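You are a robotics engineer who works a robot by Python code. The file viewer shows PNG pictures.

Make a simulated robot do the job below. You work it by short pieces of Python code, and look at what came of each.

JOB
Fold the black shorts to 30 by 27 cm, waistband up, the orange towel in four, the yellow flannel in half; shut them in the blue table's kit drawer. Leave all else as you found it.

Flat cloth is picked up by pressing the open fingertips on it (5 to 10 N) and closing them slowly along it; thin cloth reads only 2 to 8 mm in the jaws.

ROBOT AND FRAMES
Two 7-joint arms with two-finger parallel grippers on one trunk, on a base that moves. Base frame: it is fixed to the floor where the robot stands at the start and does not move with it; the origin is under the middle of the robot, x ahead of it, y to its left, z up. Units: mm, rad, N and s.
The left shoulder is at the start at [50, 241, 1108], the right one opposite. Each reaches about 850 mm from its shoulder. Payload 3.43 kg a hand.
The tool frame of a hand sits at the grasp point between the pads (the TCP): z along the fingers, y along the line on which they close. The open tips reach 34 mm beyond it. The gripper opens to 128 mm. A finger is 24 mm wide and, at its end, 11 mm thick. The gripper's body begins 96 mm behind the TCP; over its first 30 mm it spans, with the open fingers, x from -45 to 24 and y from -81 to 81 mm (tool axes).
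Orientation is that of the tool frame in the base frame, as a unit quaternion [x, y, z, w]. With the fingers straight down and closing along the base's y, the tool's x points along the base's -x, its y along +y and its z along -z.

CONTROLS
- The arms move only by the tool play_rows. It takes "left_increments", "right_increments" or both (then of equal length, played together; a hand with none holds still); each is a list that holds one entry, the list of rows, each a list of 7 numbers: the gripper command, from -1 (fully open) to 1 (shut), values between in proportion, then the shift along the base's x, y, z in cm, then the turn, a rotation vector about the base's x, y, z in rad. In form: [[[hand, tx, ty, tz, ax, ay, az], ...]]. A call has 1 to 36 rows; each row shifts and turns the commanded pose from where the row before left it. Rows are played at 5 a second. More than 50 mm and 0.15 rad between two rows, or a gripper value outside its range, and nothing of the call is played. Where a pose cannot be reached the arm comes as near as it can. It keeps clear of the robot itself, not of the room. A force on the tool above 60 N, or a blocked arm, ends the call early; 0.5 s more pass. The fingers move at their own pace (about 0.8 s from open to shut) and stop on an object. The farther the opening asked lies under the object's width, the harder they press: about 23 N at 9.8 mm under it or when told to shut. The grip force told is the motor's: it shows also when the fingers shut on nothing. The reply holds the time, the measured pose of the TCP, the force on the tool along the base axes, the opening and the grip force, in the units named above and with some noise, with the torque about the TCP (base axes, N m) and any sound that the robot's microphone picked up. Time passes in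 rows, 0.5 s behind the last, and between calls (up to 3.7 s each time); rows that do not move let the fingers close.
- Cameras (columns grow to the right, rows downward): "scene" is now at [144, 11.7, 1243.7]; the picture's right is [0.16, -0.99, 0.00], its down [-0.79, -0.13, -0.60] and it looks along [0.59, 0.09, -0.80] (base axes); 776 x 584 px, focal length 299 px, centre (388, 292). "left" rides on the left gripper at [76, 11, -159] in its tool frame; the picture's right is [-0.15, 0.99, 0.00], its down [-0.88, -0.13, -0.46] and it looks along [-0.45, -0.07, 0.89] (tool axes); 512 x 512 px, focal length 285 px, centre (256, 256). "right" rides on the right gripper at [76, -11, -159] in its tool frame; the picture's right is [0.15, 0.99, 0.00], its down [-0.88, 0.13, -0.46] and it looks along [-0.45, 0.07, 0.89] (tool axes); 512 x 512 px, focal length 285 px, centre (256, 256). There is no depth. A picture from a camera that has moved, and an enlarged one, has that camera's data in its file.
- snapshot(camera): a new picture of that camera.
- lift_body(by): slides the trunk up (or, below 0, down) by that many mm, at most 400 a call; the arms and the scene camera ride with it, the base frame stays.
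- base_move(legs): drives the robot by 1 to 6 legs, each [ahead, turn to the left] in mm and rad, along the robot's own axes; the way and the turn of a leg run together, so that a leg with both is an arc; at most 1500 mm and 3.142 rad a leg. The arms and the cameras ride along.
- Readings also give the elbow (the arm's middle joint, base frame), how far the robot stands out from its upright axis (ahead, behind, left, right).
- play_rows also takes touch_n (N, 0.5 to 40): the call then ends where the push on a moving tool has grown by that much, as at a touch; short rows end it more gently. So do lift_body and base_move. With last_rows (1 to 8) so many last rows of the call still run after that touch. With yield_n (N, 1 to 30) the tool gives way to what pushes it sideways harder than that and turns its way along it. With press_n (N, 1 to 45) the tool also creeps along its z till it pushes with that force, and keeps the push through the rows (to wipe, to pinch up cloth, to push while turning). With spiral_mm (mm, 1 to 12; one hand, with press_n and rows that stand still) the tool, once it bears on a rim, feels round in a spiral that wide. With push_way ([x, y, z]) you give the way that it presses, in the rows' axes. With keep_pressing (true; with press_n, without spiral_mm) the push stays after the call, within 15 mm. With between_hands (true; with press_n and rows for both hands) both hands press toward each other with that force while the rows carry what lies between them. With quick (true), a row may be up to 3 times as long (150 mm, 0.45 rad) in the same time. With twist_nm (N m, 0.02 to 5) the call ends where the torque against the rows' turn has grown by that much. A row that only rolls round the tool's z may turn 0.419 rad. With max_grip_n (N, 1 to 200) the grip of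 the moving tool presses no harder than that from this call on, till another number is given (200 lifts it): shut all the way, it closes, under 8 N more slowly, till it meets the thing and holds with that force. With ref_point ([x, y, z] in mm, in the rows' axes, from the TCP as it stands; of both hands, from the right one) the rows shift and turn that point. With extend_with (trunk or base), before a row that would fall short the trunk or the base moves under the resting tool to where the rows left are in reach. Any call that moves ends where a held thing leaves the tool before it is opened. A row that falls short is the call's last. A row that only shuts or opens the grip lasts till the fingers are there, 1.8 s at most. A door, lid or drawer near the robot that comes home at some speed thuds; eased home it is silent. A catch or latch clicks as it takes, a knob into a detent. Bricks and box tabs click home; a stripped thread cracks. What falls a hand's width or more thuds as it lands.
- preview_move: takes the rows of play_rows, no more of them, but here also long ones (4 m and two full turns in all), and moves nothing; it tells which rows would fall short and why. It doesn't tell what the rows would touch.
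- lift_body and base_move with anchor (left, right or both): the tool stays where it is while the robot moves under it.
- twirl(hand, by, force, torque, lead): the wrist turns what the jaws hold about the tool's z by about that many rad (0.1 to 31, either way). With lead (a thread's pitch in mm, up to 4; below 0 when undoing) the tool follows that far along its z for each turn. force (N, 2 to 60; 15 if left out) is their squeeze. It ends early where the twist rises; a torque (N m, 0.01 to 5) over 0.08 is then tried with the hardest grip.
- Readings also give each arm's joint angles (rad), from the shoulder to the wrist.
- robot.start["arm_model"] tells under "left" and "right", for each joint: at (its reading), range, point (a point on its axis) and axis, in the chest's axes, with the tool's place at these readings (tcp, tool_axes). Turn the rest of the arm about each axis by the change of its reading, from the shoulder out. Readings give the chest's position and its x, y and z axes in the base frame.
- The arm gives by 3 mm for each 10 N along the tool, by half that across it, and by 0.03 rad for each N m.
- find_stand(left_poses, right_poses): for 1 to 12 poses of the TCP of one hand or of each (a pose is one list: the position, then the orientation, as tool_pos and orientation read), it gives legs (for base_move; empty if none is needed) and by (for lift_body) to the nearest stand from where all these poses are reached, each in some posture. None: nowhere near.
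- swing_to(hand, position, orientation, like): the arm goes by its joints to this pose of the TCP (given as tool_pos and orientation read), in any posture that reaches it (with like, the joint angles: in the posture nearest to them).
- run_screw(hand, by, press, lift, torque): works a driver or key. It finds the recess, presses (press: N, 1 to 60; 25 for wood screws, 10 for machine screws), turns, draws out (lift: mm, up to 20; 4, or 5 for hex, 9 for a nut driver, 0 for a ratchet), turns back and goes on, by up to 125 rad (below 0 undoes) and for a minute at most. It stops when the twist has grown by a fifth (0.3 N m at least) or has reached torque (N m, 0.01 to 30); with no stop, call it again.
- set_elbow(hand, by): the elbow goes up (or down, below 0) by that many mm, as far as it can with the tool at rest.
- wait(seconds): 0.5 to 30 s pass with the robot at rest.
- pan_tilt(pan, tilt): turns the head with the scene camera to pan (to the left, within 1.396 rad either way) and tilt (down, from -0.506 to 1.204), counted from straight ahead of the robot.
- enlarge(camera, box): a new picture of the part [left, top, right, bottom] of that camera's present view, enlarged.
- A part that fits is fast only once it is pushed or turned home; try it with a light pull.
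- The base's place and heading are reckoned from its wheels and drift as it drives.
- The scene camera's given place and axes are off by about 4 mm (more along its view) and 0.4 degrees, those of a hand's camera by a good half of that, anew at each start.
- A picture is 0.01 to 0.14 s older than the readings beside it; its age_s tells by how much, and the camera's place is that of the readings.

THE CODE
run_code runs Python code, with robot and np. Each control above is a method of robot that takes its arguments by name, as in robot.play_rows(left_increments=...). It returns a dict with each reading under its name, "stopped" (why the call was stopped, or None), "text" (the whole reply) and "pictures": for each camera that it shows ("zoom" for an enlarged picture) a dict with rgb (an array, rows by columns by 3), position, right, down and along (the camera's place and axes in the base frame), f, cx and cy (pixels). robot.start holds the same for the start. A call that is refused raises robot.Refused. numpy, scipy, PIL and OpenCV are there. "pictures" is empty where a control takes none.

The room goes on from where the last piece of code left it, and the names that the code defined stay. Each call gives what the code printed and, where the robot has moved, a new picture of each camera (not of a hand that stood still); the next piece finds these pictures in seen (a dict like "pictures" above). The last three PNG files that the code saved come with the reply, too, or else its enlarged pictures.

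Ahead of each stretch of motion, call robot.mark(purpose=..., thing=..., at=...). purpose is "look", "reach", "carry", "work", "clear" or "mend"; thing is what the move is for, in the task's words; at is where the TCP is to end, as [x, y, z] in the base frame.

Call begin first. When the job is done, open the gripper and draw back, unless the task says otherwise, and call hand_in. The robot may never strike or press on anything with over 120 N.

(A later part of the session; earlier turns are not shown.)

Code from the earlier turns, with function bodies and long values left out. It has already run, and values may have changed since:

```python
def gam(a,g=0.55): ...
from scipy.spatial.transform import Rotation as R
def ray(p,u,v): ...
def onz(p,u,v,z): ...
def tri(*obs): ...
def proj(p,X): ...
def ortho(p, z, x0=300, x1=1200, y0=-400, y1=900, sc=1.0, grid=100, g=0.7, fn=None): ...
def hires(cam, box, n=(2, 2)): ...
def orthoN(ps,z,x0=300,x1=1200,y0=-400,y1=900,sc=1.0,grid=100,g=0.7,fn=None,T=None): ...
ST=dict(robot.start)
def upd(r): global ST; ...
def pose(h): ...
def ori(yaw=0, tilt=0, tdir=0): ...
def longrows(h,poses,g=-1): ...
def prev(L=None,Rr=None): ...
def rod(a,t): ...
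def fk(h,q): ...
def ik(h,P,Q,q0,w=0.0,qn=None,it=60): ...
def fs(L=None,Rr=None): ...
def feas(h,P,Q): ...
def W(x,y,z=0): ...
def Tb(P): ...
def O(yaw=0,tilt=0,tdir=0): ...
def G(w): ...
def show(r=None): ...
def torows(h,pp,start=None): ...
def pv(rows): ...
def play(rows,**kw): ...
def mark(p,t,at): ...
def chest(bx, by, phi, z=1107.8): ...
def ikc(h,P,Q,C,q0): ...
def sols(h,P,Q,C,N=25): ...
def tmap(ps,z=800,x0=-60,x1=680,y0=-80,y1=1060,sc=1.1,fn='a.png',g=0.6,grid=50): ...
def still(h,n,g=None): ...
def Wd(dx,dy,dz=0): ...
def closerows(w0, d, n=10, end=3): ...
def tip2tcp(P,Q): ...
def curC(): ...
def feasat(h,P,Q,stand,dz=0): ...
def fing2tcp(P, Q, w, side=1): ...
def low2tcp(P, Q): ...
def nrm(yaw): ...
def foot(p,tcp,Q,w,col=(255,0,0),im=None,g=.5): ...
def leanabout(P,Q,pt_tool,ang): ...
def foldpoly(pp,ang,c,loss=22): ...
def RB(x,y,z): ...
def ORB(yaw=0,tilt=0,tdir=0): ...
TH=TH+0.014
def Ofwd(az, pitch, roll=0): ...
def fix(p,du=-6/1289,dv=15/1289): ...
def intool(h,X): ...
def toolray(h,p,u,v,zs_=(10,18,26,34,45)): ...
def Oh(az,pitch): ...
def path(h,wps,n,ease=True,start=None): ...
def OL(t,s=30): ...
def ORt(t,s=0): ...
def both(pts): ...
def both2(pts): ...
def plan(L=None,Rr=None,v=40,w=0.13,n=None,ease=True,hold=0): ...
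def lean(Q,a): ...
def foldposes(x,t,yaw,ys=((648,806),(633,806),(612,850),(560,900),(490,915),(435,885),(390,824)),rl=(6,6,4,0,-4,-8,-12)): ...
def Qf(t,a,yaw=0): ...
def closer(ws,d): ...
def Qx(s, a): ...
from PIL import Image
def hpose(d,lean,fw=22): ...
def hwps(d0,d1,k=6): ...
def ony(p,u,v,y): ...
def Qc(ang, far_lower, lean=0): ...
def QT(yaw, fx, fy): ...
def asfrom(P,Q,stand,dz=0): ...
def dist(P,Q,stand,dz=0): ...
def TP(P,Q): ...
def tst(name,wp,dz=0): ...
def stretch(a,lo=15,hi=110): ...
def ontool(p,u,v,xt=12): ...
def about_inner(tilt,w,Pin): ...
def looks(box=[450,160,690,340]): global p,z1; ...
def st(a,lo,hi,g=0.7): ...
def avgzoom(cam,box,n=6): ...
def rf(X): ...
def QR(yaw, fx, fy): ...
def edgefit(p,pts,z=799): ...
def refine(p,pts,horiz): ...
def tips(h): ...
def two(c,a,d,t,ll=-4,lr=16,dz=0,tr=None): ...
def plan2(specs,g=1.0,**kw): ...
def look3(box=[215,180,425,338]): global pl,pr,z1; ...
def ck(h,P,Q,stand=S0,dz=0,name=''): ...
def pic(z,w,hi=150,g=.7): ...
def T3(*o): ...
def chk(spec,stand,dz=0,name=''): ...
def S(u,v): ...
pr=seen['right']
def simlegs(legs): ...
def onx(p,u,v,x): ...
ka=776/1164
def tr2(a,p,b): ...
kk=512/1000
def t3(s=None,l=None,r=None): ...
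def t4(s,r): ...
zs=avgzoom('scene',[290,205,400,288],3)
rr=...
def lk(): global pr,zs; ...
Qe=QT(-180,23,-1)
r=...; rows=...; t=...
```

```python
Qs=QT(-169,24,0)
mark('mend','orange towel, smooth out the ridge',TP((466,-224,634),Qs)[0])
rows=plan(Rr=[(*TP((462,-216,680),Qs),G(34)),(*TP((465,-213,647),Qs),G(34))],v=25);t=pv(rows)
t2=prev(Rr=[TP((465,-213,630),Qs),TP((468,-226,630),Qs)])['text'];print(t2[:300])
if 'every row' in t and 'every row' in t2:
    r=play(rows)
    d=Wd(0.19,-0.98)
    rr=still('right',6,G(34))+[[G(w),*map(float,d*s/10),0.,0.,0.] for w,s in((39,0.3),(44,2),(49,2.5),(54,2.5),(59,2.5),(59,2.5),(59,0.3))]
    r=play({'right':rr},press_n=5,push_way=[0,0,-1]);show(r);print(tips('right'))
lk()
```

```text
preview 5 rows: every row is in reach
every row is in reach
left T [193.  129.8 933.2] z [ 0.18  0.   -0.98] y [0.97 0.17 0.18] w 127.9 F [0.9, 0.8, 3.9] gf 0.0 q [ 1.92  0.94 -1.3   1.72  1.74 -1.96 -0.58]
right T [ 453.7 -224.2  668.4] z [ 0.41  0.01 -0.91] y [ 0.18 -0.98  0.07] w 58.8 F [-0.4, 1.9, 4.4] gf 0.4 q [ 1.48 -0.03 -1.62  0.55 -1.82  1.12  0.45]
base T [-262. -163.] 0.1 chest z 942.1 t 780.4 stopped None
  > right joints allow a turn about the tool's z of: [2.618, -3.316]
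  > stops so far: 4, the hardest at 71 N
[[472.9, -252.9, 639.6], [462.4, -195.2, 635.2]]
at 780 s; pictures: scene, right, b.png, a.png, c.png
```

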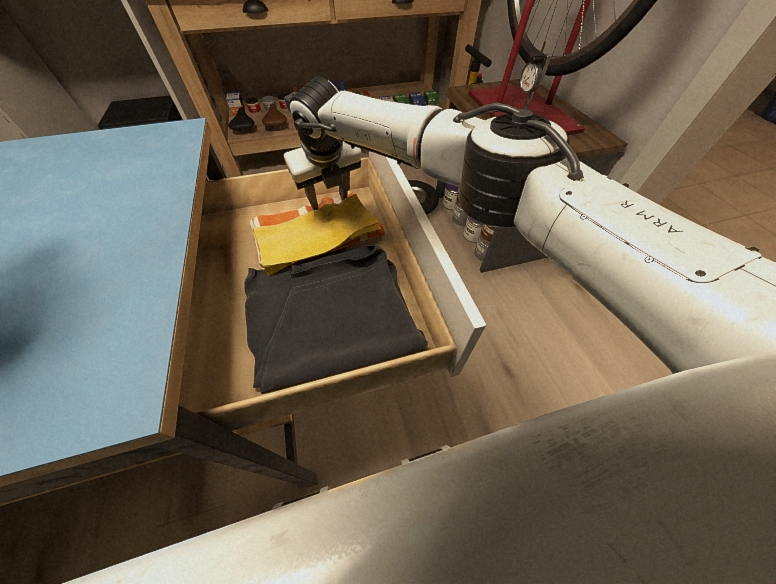

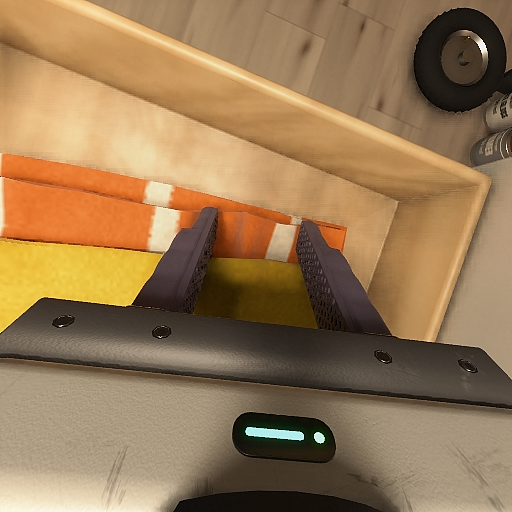

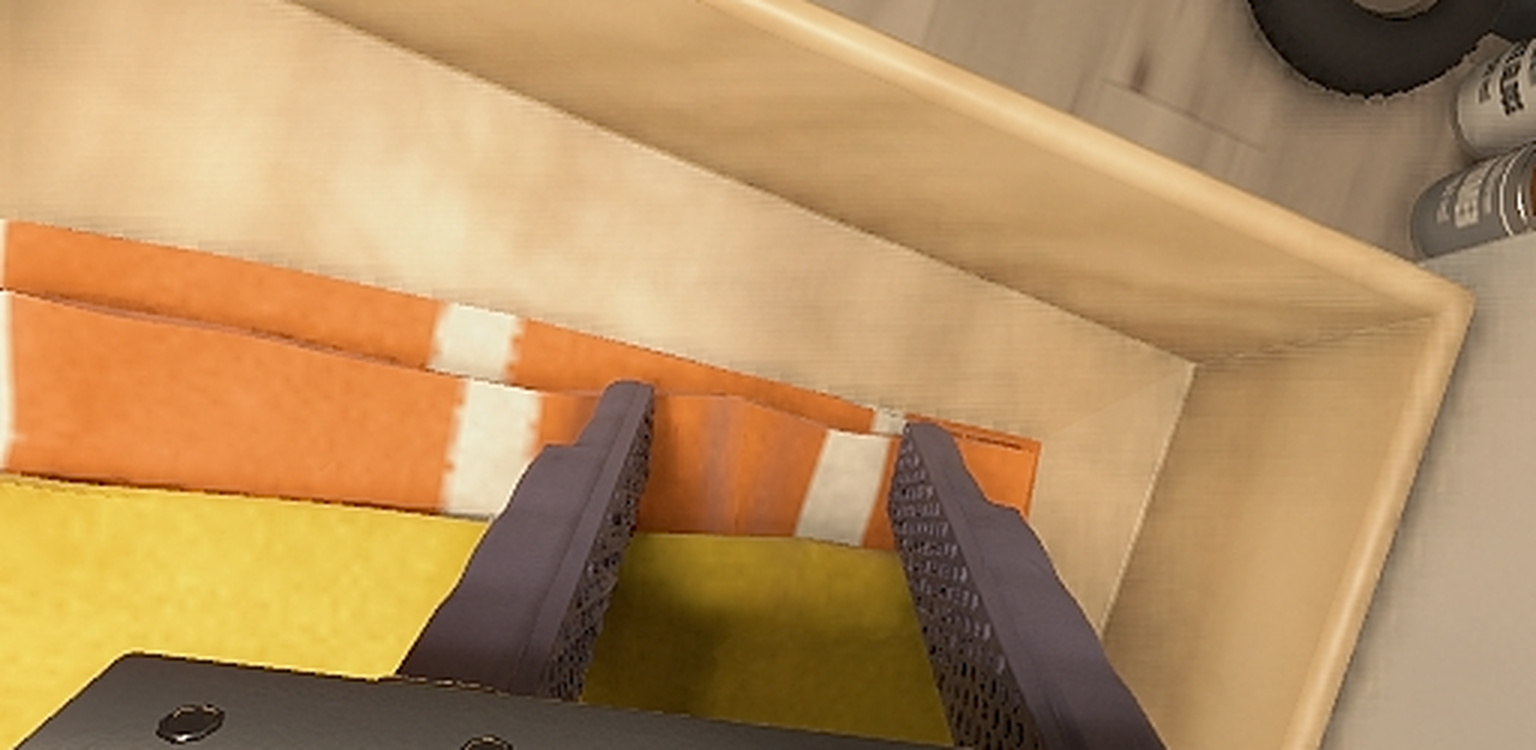

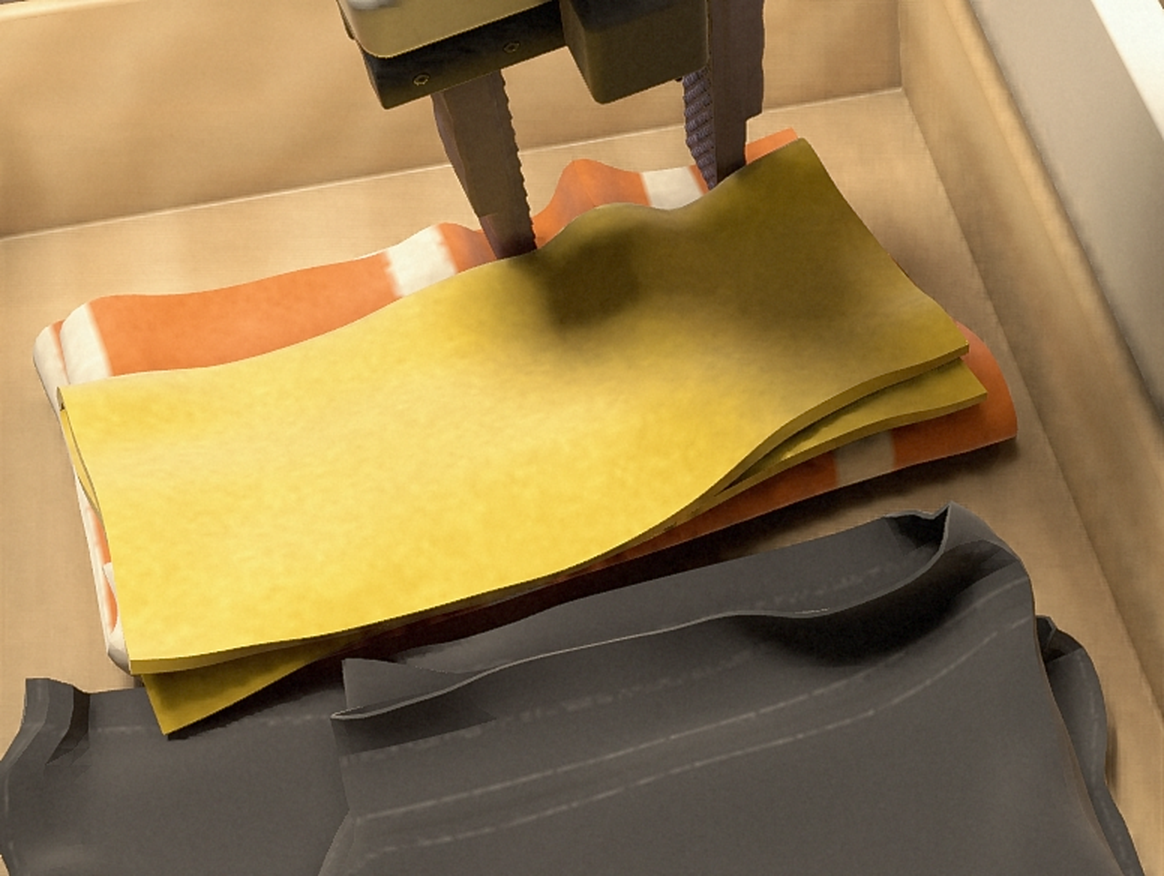

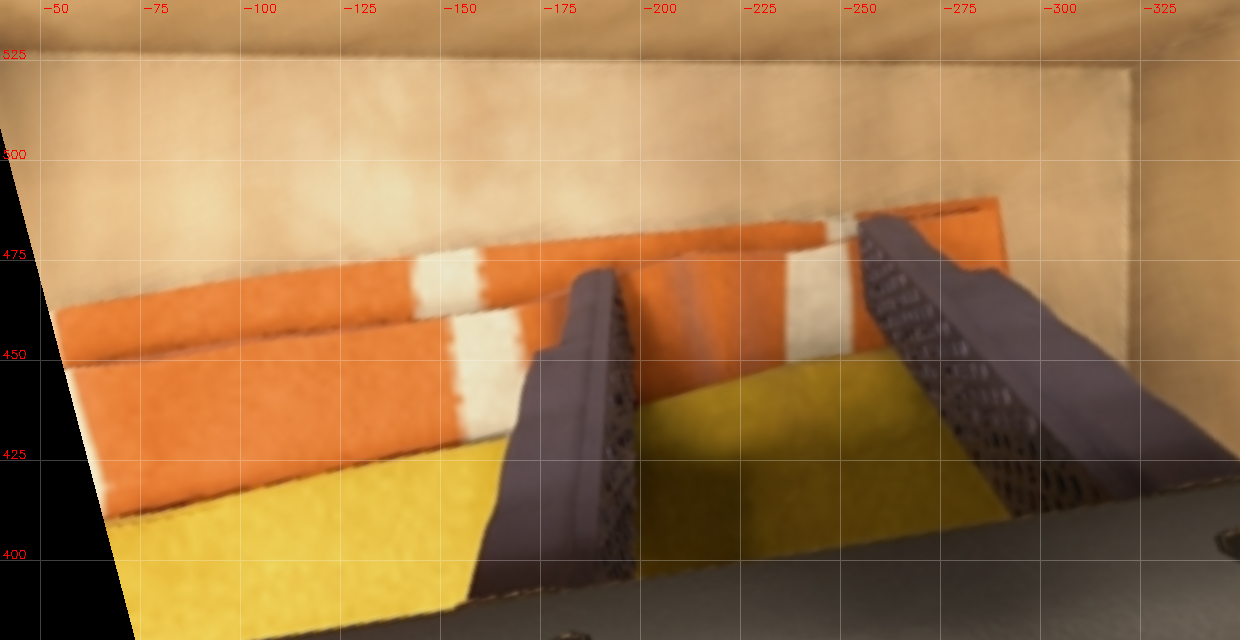

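```python
p,q=pose('right')
lt=q.apply([-10,-34,32]);print(Tb(p+lt).round(1))
ax=Wd(0.98,0.18)*0.028
rr=[[G(59),0,0,0,*map(float,ax)] for _ in range(3)]+still('right',3,G(59))+[[G(w),*map(float,d*s/10),0.,0.,0.] for w,s in((64,0.3),(69,2),(73,2.2),(73,2.2),(73,0.3))]
t=robot.preview_move(right_increments=[rr])['text'];print(t[:200])
r=play({'right':rr},press_n=6,push_way=[0,0,-1],ref_point=[float(x) for x in lt]);show(r);print(tips('right'))
lk()
```

```text
[ 451.8 -192.6  632.7]
every row is in reach
left T [192.7 129.9 933.4] z [ 0.18  0.   -0.98] y [0.97 0.17 0.18] w 127.9 F [0.7, 0.8, 3.4] gf 0.1 q [ 1.92  0.94 -1.3   1.72  1.74 -1.96 -0.58]
right T [ 455.4 -232.   665.6] z [ 0.4   0.09 -0.91] y [ 0.18 -0.98 -0.01] w 71.8 F [-1.8, 2.9, 5.9] gf 0.1 q [ 1.47  0.03 -1.58  0.58 -1.77  1.09  0.42]
base T [-262. -163.] 0.1 chest z 942.1 t 783.0 stopped None
  > right joints allow a turn about the tool's z of: [2.618, -3.316]
  > stops so far: 4, the hardest at 71 N
[[475.4, -264.3, 634.0], [462.2, -193.7, 635.0]]
at 783 s; pictures: scene, right, b.png, a.png, c.png
```

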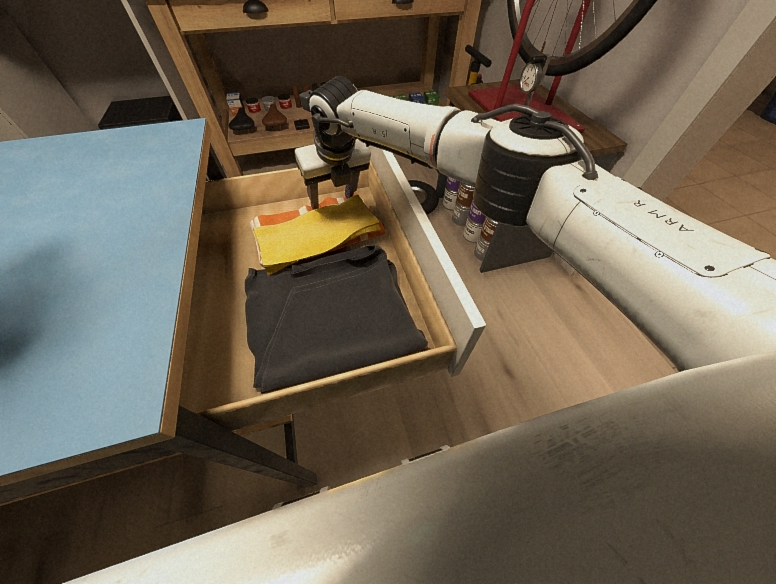

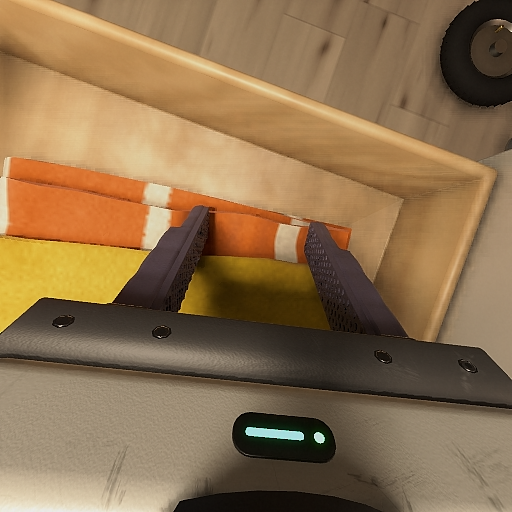

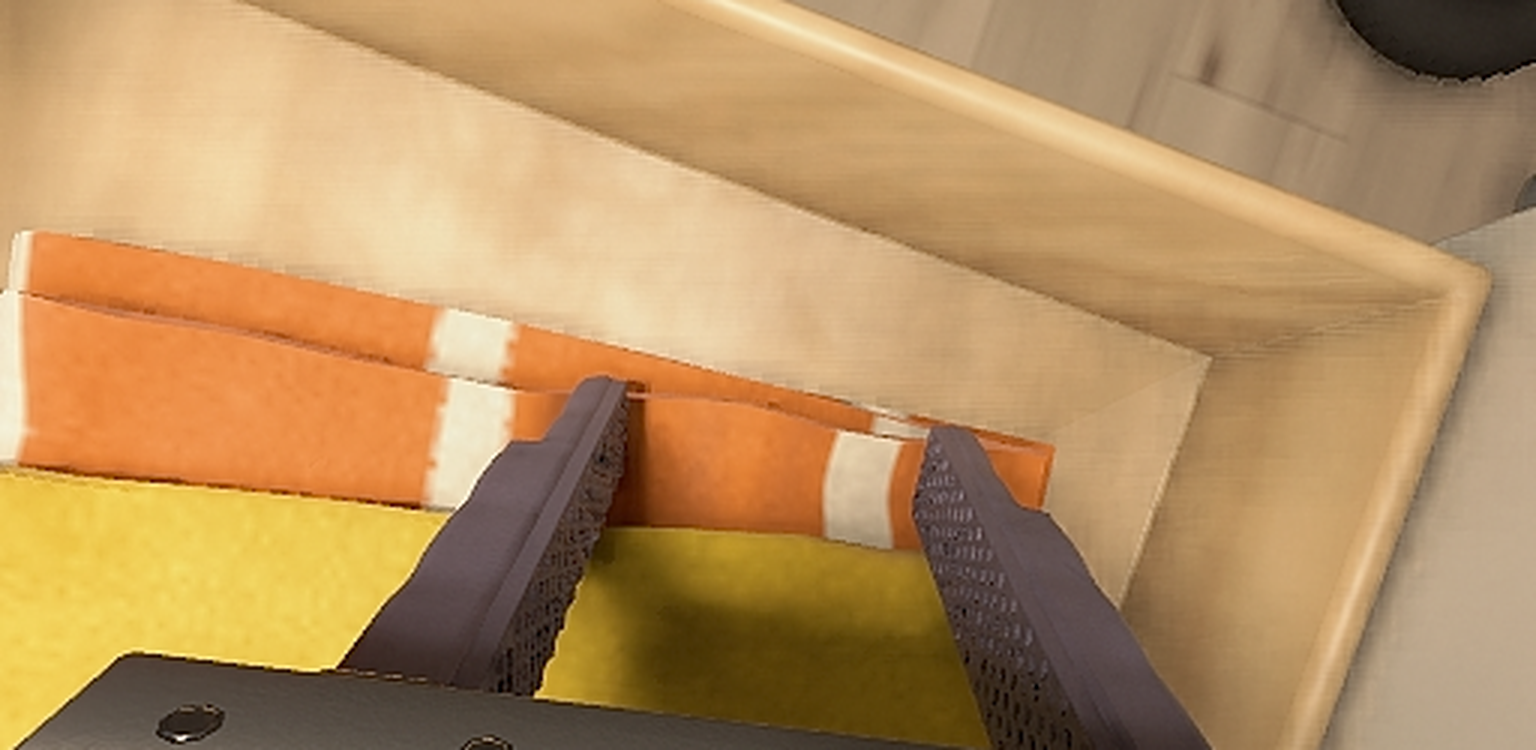

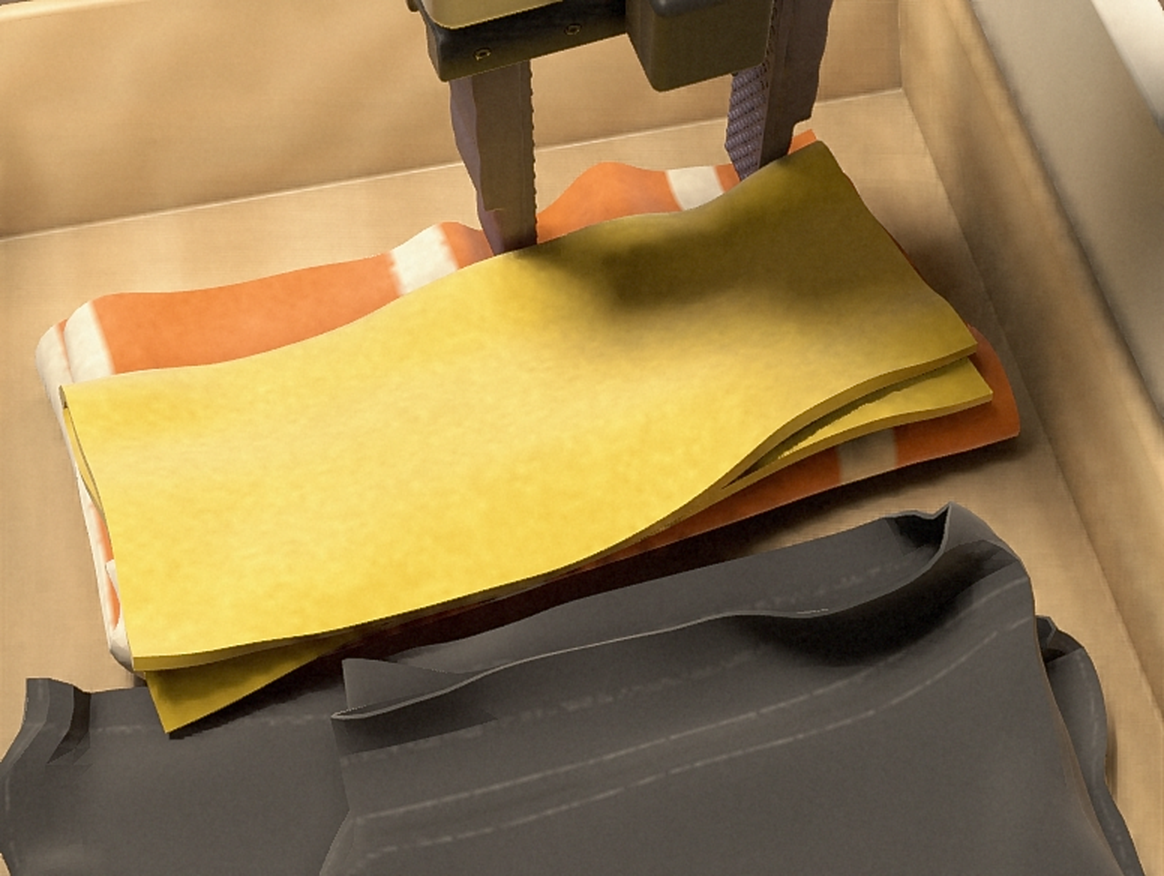

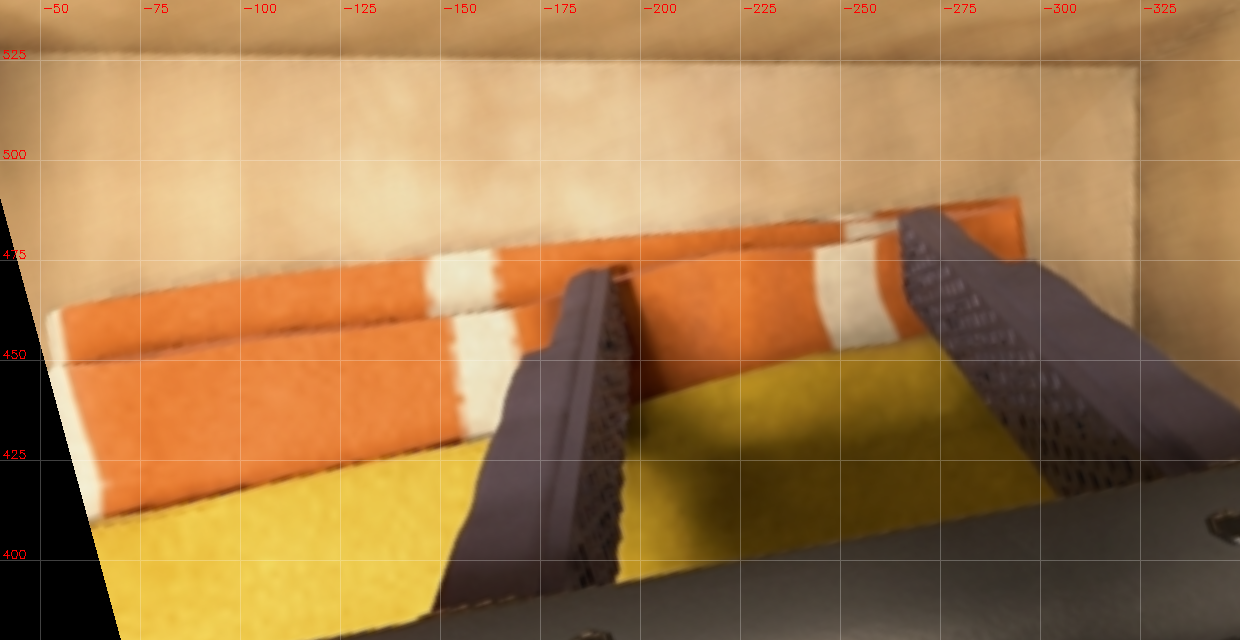

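```python
p,q=pose('right')
mark('clear','orange towel',TP((370,-270,815),QT(-176,22,6))[0])
rows=plan(Rr=[(p+np.array([0,0,45]),q,G(72)),(*TP((425,-240,755),QT(-172,23,5)),G(50)),(*TP((360,-275,818),QT(-177,21,8)),G(20))],v=32);t=pv(rows)
if 'every row' in t: r=play(rows);show(r)
lk()
zr=avgzoom('right',[40,110,340,410],3)
Image.fromarray(gam(np.clip(zr['rgb'],0,255).astype(np.uint8),.8)).resize((1000,1000),Image.LANCZOS).save('b.png')
ps=avgzoom('scene',[190,130,520,410],3);Image.fromarray(st(ps['rgb'],0,230,.7)).resize((1164,876),Image.LANCZOS).save('c.png')
```

```text
preview 10 rows: every row is in reach
left T [193.4 129.8 933. ] z [ 0.18  0.   -0.98] y [0.97 0.17 0.18] w 127.9 F [0.9, 0.7, 3.3] gf 0.1 q [ 1.92  0.94 -1.3   1.72  1.74 -1.96 -0.58]
right T [ 348.5 -282.4  845.6] z [ 0.35  0.12 -0.93] y [ 0.07 -0.99 -0.1 ] w 19.7 F [0.8, 0.9, -3.1] gf 0.0 q [ 1.76  0.48 -1.47  1.35 -1.65  1.47  0.84]
base T [-262. -163.] 0.1 chest z 942.1 t 785.5 stopped None
  > right joints allow a turn about the tool's z of: [2.094, -3.84]
  > stops so far: 4, the hardest at 71 N
at 785 s; pictures: scene, right, a.png, b.png, c.png
```

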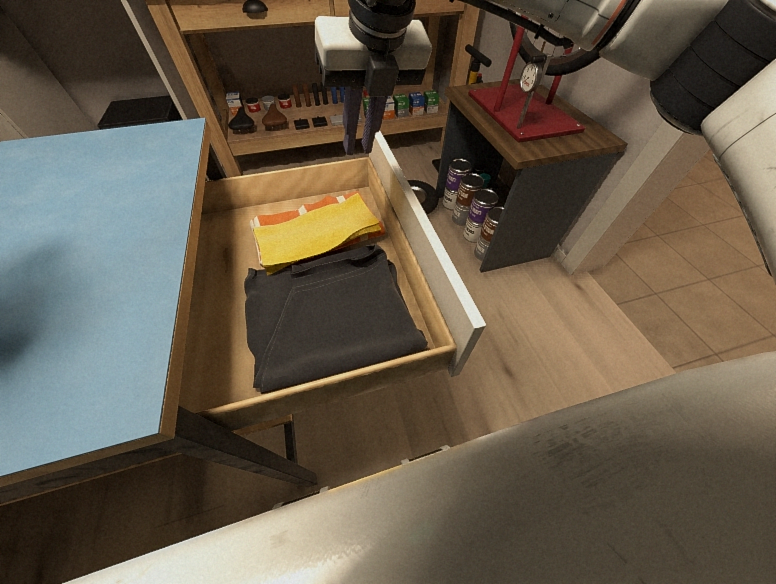

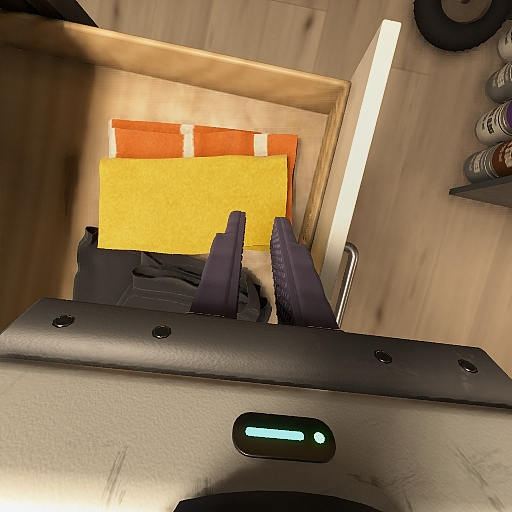

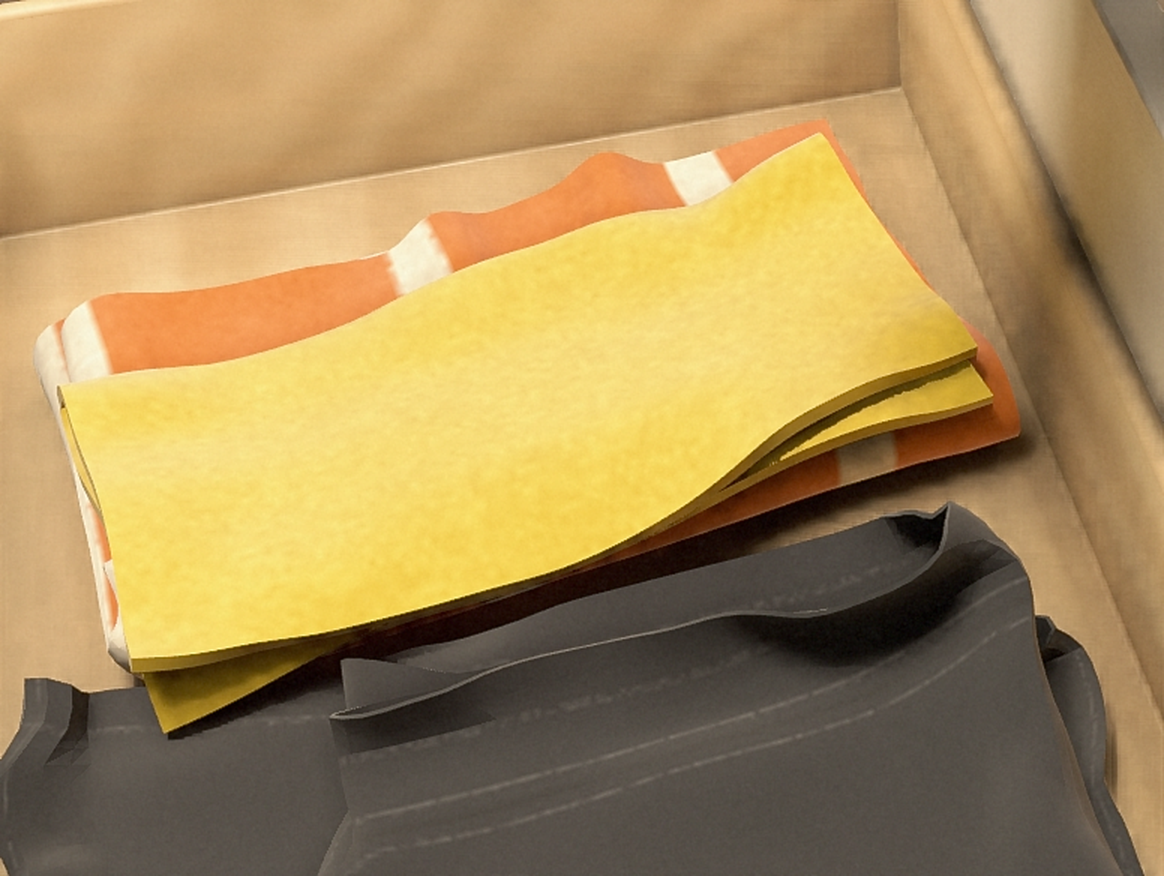

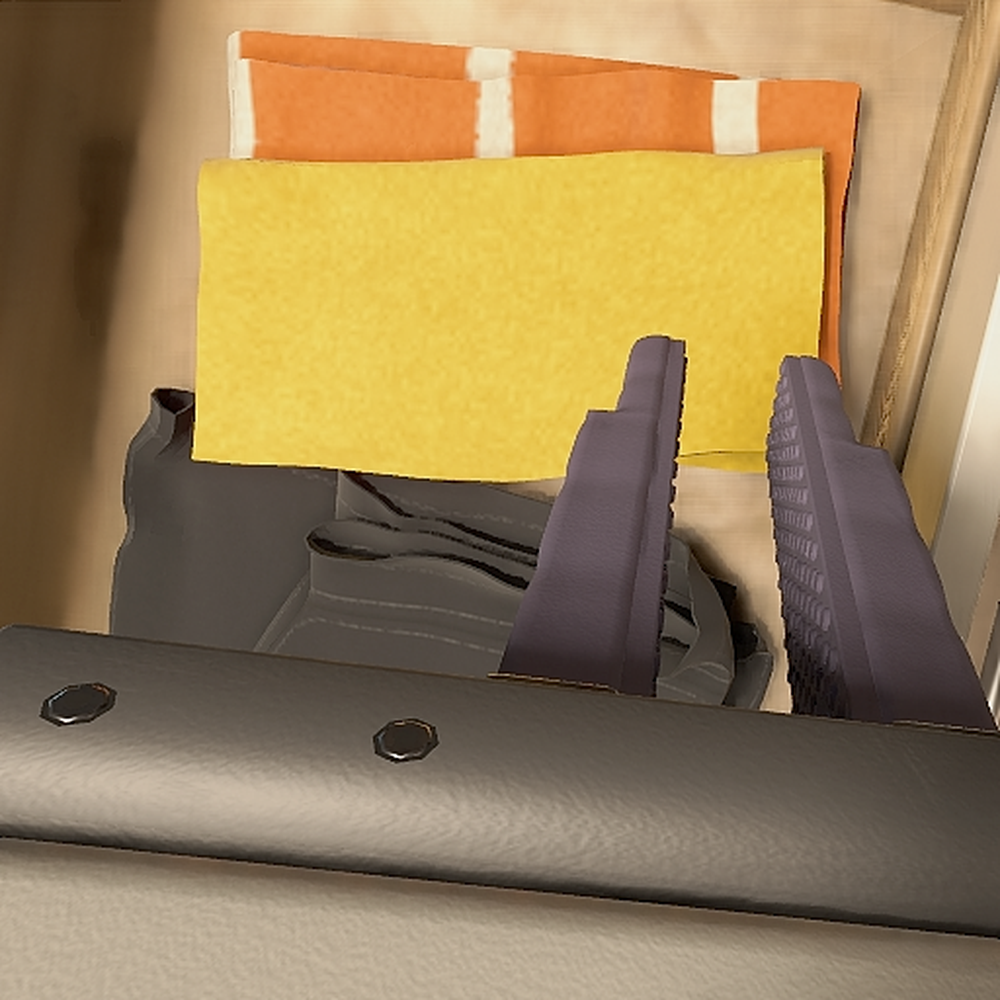

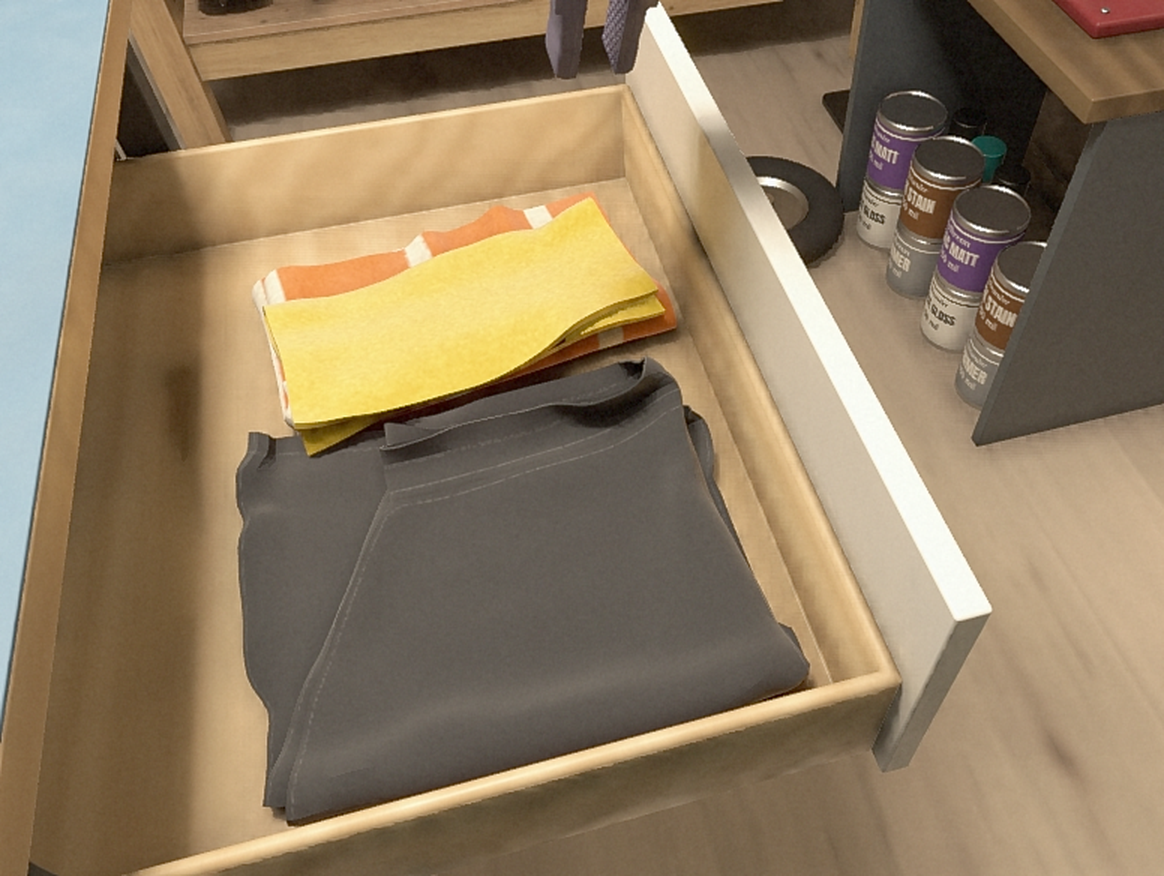

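```python
for nm,(u,v,z) in dict(bar1=(353,258,679),bar2=(341,320,679),pan_far_out=(400,23,767),pan_far_in=(383,20,767),pan_out=(331,290,767)).items(): print(nm,Tb(onz(pr,u,v,z)).round(1))
zsf=fix(zs)
for nm,(s,l) in dict(fl_far_r=((820,133),(822,150)),fl_near_r=((975,348),None),ridge=((603,153),(650,70)),L1c=((826,121),(860,84)),fl_far_l=((60,386),(203,162)),fl_near_l=((132,658),(192,458))).items():
    if l: P,e=tri((zsf,s[0]*ka,s[1]*ka),(zr,l[0]*kk,l[1]*kk));print(nm,Tb(P).round(),e)
Qh=Qf(18,-20,-180);qt=R.from_euler('z',-TH)*Qh;print(qt.apply([0,0,1]).round(2),qt.apply([0,1,0]).round(2))
def pushpose(ybar,x=282): return W(x,ybar,679)+Qh.apply([0,22,-4]),Qh
for y in (-410,-250,-55): print(y,Tb(pushpose(y)[0]).round(),prev(Rr=[pushpose(y)])['text'][:200])
```

```text
bar1 [ 349.2 -392.7  679. ]
bar2 [ 272.2 -396.7  679. ]
pan_far_out [ 548.3 -356.6  767. ]
pan_far_in [ 548.1 -342.6  767. ]
pan_out [ 320.5 -353.4  767. ]
fl_far_r [ 455. -290.  662.] [np.float64(1.0), np.float64(1.0)]
ridge [ 471. -223.  658.] [np.float64(2.4), np.float64(2.4)]
L1c [ 486. -299.  643.] [np.float64(0.7), np.float64(0.7)]
fl_far_l [405. -60. 660.] [np.float64(0.2), np.float64(0.2)]
fl_near_l [293. -74. 662.] [np.float64(0.5), np.float64(0.5)]
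[ 0.31  0.33 -0.89] [ 0.   -0.94 -0.34]
-410 [ 281. -432.  675.] every row is in reach
-250 [ 281. -272.  675.] every row is in reach
-55 [281. -77. 675.] every row is in reach
at 785 s; pictures: scene
```

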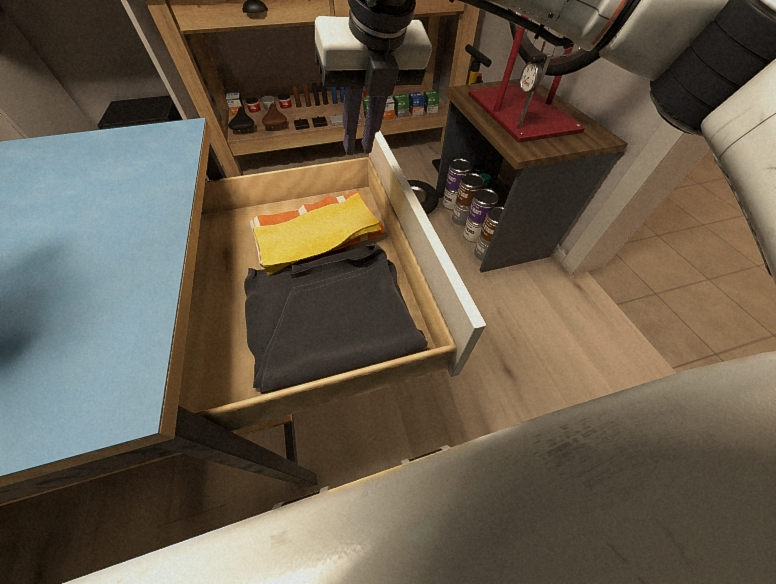

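```python
mark('reach','kit drawer handle',pushpose(-410)[0])
rows=plan(Rr=[(W(312,-405,838),Qf(19,-15,-180),1.0),(W(284,-455,762),Qh,1.0),(*pushpose(-412),1.0)],v=38);t=pv(rows)
if 'every row' in t:
    r=play(rows);show(r)
    F=np.array(ST['right_ft_force'])
    if not r['stopped'] and np.linalg.norm(F)<8:
        mark('work','kit drawer, push shut',pushpose(-63)[0])
        u=Wd(0.012,1.0)
        steps=[6,7,7,9,13,17,21,24,25,25,25,25,25,22,19,15,11,7]
        print(sum(steps))
        r=play({'right':[[1.0,*map(float,u*s/10),0.,0.,0.] for s in steps]});show(r)
```

```text
preview 13 rows: every row is in reach
left T [193.5 129.5 933.1] z [ 0.18  0.   -0.98] y [0.97 0.17 0.18] w 127.9 F [1.4, -0.7, 2.2] gf 0.1 q [ 1.92  0.94 -1.3   1.71  1.74 -1.96 -0.58]
right T [ 280.3 -434.   674. ] z [ 0.3   0.33 -0.9 ] y [-0.01 -0.94 -0.34] w 0.0 F [-0.3, -1.6, 0.2] gf 18.6 q [ 1.38  1.07 -1.49  1.68 -1.56  1.04  0.64]
base T [-262. -163.] -0.0 chest z 940.7 t 788.4 stopped None
  > right joints allow a turn about the tool's z of: [2.269, -3.491]
  > stops so far: 4, the hardest at 71 N
303
left T [193.3 129.2 933.3] z [ 0.18  0.   -0.98] y [0.97 0.17 0.18] w 127.9 F [2.0, -1.3, 2.0] gf 0.0 q [ 1.92  0.94 -1.3   1.72  1.74 -1.96 -0.58]
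right T [ 284.9 -136.5  675.1] z [ 0.3   0.32 -0.9 ] y [-0.01 -0.94 -0.34] w 0.0 F [0.6, -11.0, -0.3] gf 17.5 q [ 1.42  0.33 -1.53  1.53 -1.9   1.12  1.3 ]
base T [-262. -163.] -0.0 chest z 941.6 t 792.4 stopped None
  > right joints allow a turn about the tool's z of: [1.745, -4.363]
  > stops so far: 4, the hardest at 71 N
at 792 s; pictures: scene, right
```

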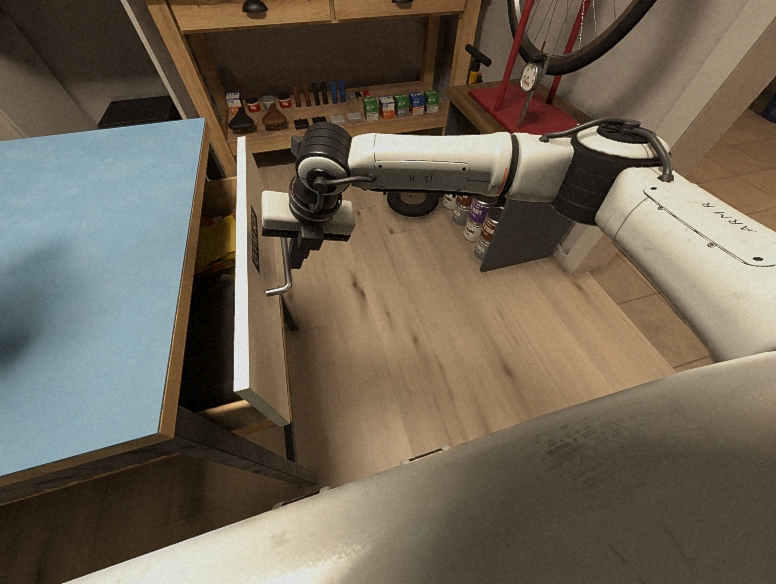

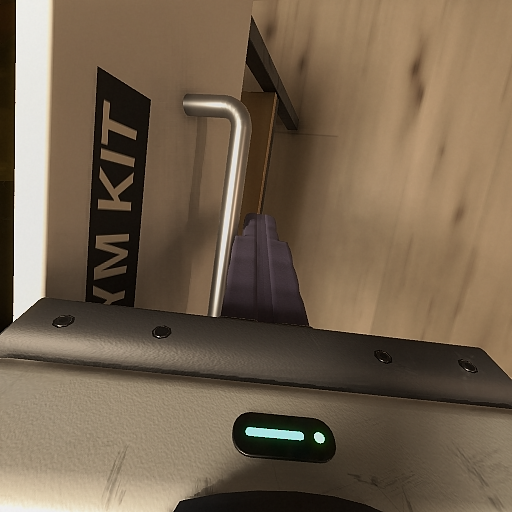

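```python
steps=[5]*8+[3]*10
r=play({'right':[[1.0,*map(float,u*s/10),0.,0.,0.] for s in steps]},touch_n=12);show(r)
zs=avgzoom('scene',[130,100,370,500],3);Image.fromarray(st(zs['rgb'],0,230,.7)).resize((1164,876),Image.LANCZOS).save('a.png')
```

```text
left T [193.3 129.8 933.2] z [ 0.18  0.   -0.98] y [0.97 0.17 0.18] w 127.9 F [2.2, -1.6, 2.4] gf 0.1 q [ 1.92  0.94 -1.3   1.72  1.74 -1.96 -0.58]
right T [285.6 -79.8 675.3] z [ 0.3   0.32 -0.9 ] y [-0.   -0.94 -0.34] w 0.0 F [0.5, -4.7, -0.5] gf 17.9 q [ 1.43  0.16 -1.55  1.39 -1.91  1.12  1.34]
base T [-262. -163.] 0.1 chest z 942.7 t 796.3 stopped stopped in row 17 (right hand): the force on the tool changed by as much as was asked; the commanded pose now lies on the row's line, as far along as the tool got
  > right joints allow a turn about the tool's z of: [1.745, -4.363]
  > heard: thud
  > stops so far: 4, the hardest at 71 N
  > stopped in row 17 (right hand): the force on the tool changed by as much as was asked; the commanded pose now lies on the row's line, as far along as the tool got
at 796 s; pictures: scene, right, a.png
```

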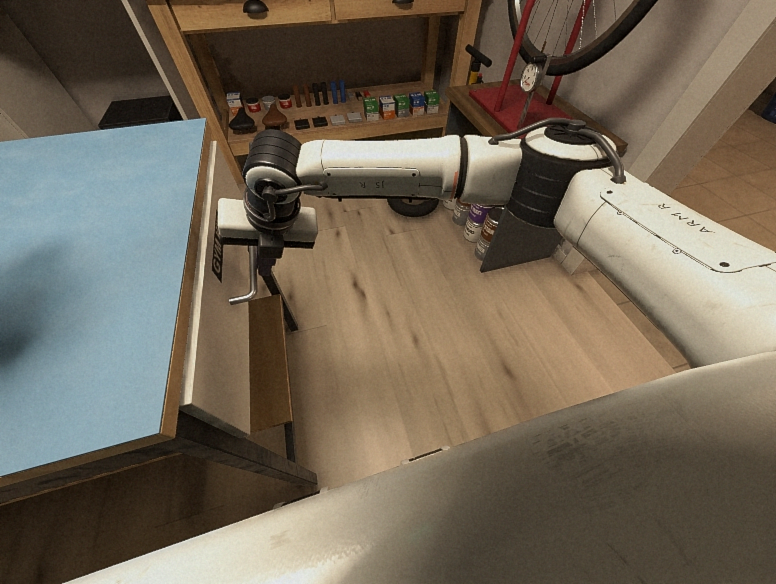

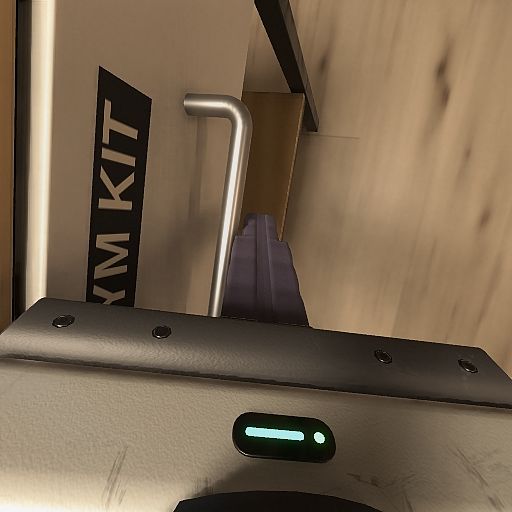

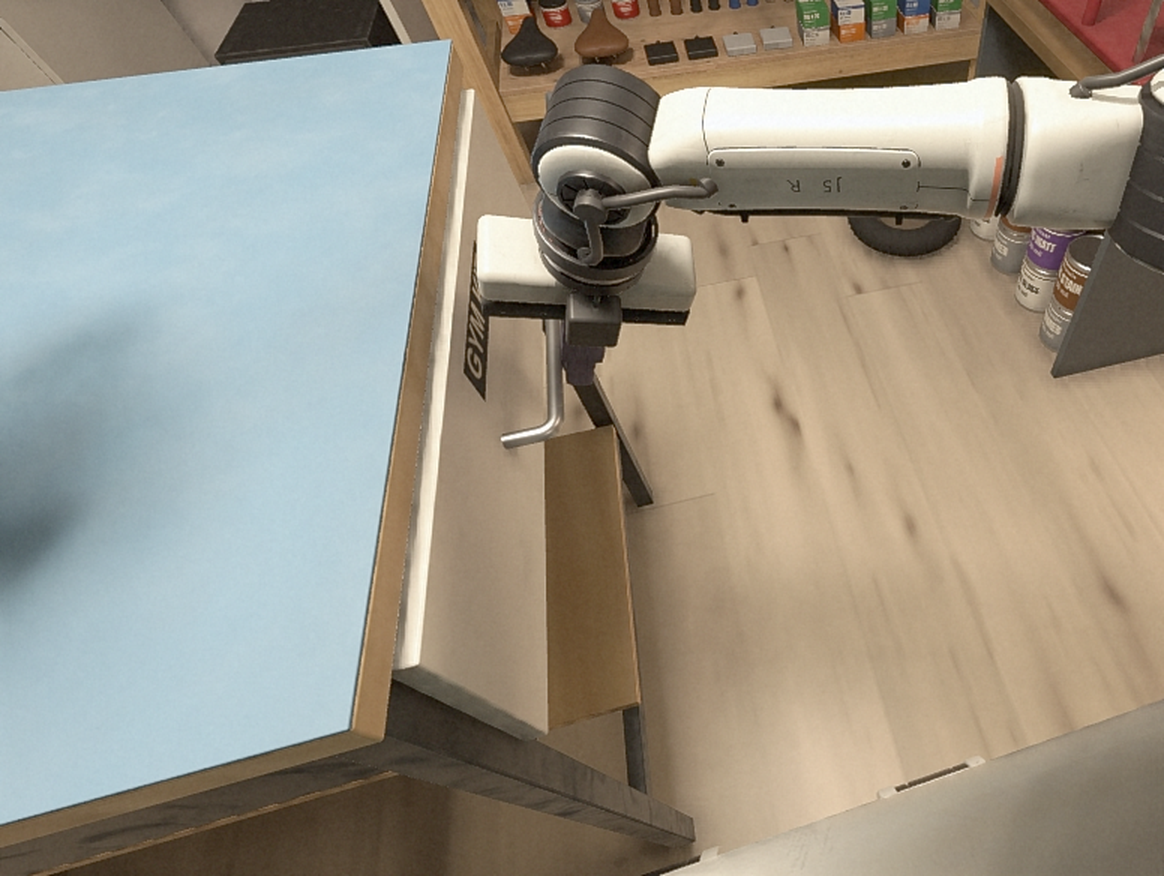

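```python
mark('clear','kit drawer',W(170,-330,880))
rows=plan(Rr=[(W(283,-125,690),Qh,1.0),(W(240,-240,790),Qf(16,-12,-170),0.0),(W(170,-330,880),Qf(14,-5,-160),-1.0)],v=40);t=pv(rows)
if 'every row' in t: r=play(rows);show(r)
zs=avgzoom('scene',[110,100,350,500],3);Image.fromarray(st(zs['rgb'],0,230,.7)).resize((1164,876),Image.LANCZOS).save('a.png')
z2=avgzoom('scene',[150,370,270,460],3);Image.fromarray(st(z2['rgb'],0,200,.6)).resize((1164,876),Image.LANCZOS).save('b.png')
zf=fix(zs)
print('panel outer top corners',[Tb(onz(zf,u_*ka,v_*ka,767)).round() for u_,v_ in((417+44,667),(473+44,91))])
```

```text
preview 12 rows: every row is in reach
left T [193.4 129.4 933.3] z [ 0.18  0.   -0.98] y [0.97 0.17 0.18] w 127.9 F [1.3, -1.6, 1.9] gf 0.0 q [ 1.92  0.94 -1.3   1.72  1.74 -1.96 -0.58]
right T [ 168.7 -329.5  879.8] z [ 0.25  0.09 -0.97] y [ 0.33 -0.95 -0.  ] w 127.9 F [0.6, -0.9, -4.0] gf 0.0 q [ 1.86  0.82 -1.35  1.99 -1.41  1.7   0.88]
base T [-262. -163.] 0.1 chest z 942.5 t 799.2 stopped None
  > right joints allow a turn about the tool's z of: [2.094, -3.84]
  > stops so far: 4, the hardest at 71 N
panel outer top corners [array([ 14., -40., 767.]), array([546., -69., 767.])]
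at 799 s; pictures: scene, right, a.png, b.png
```

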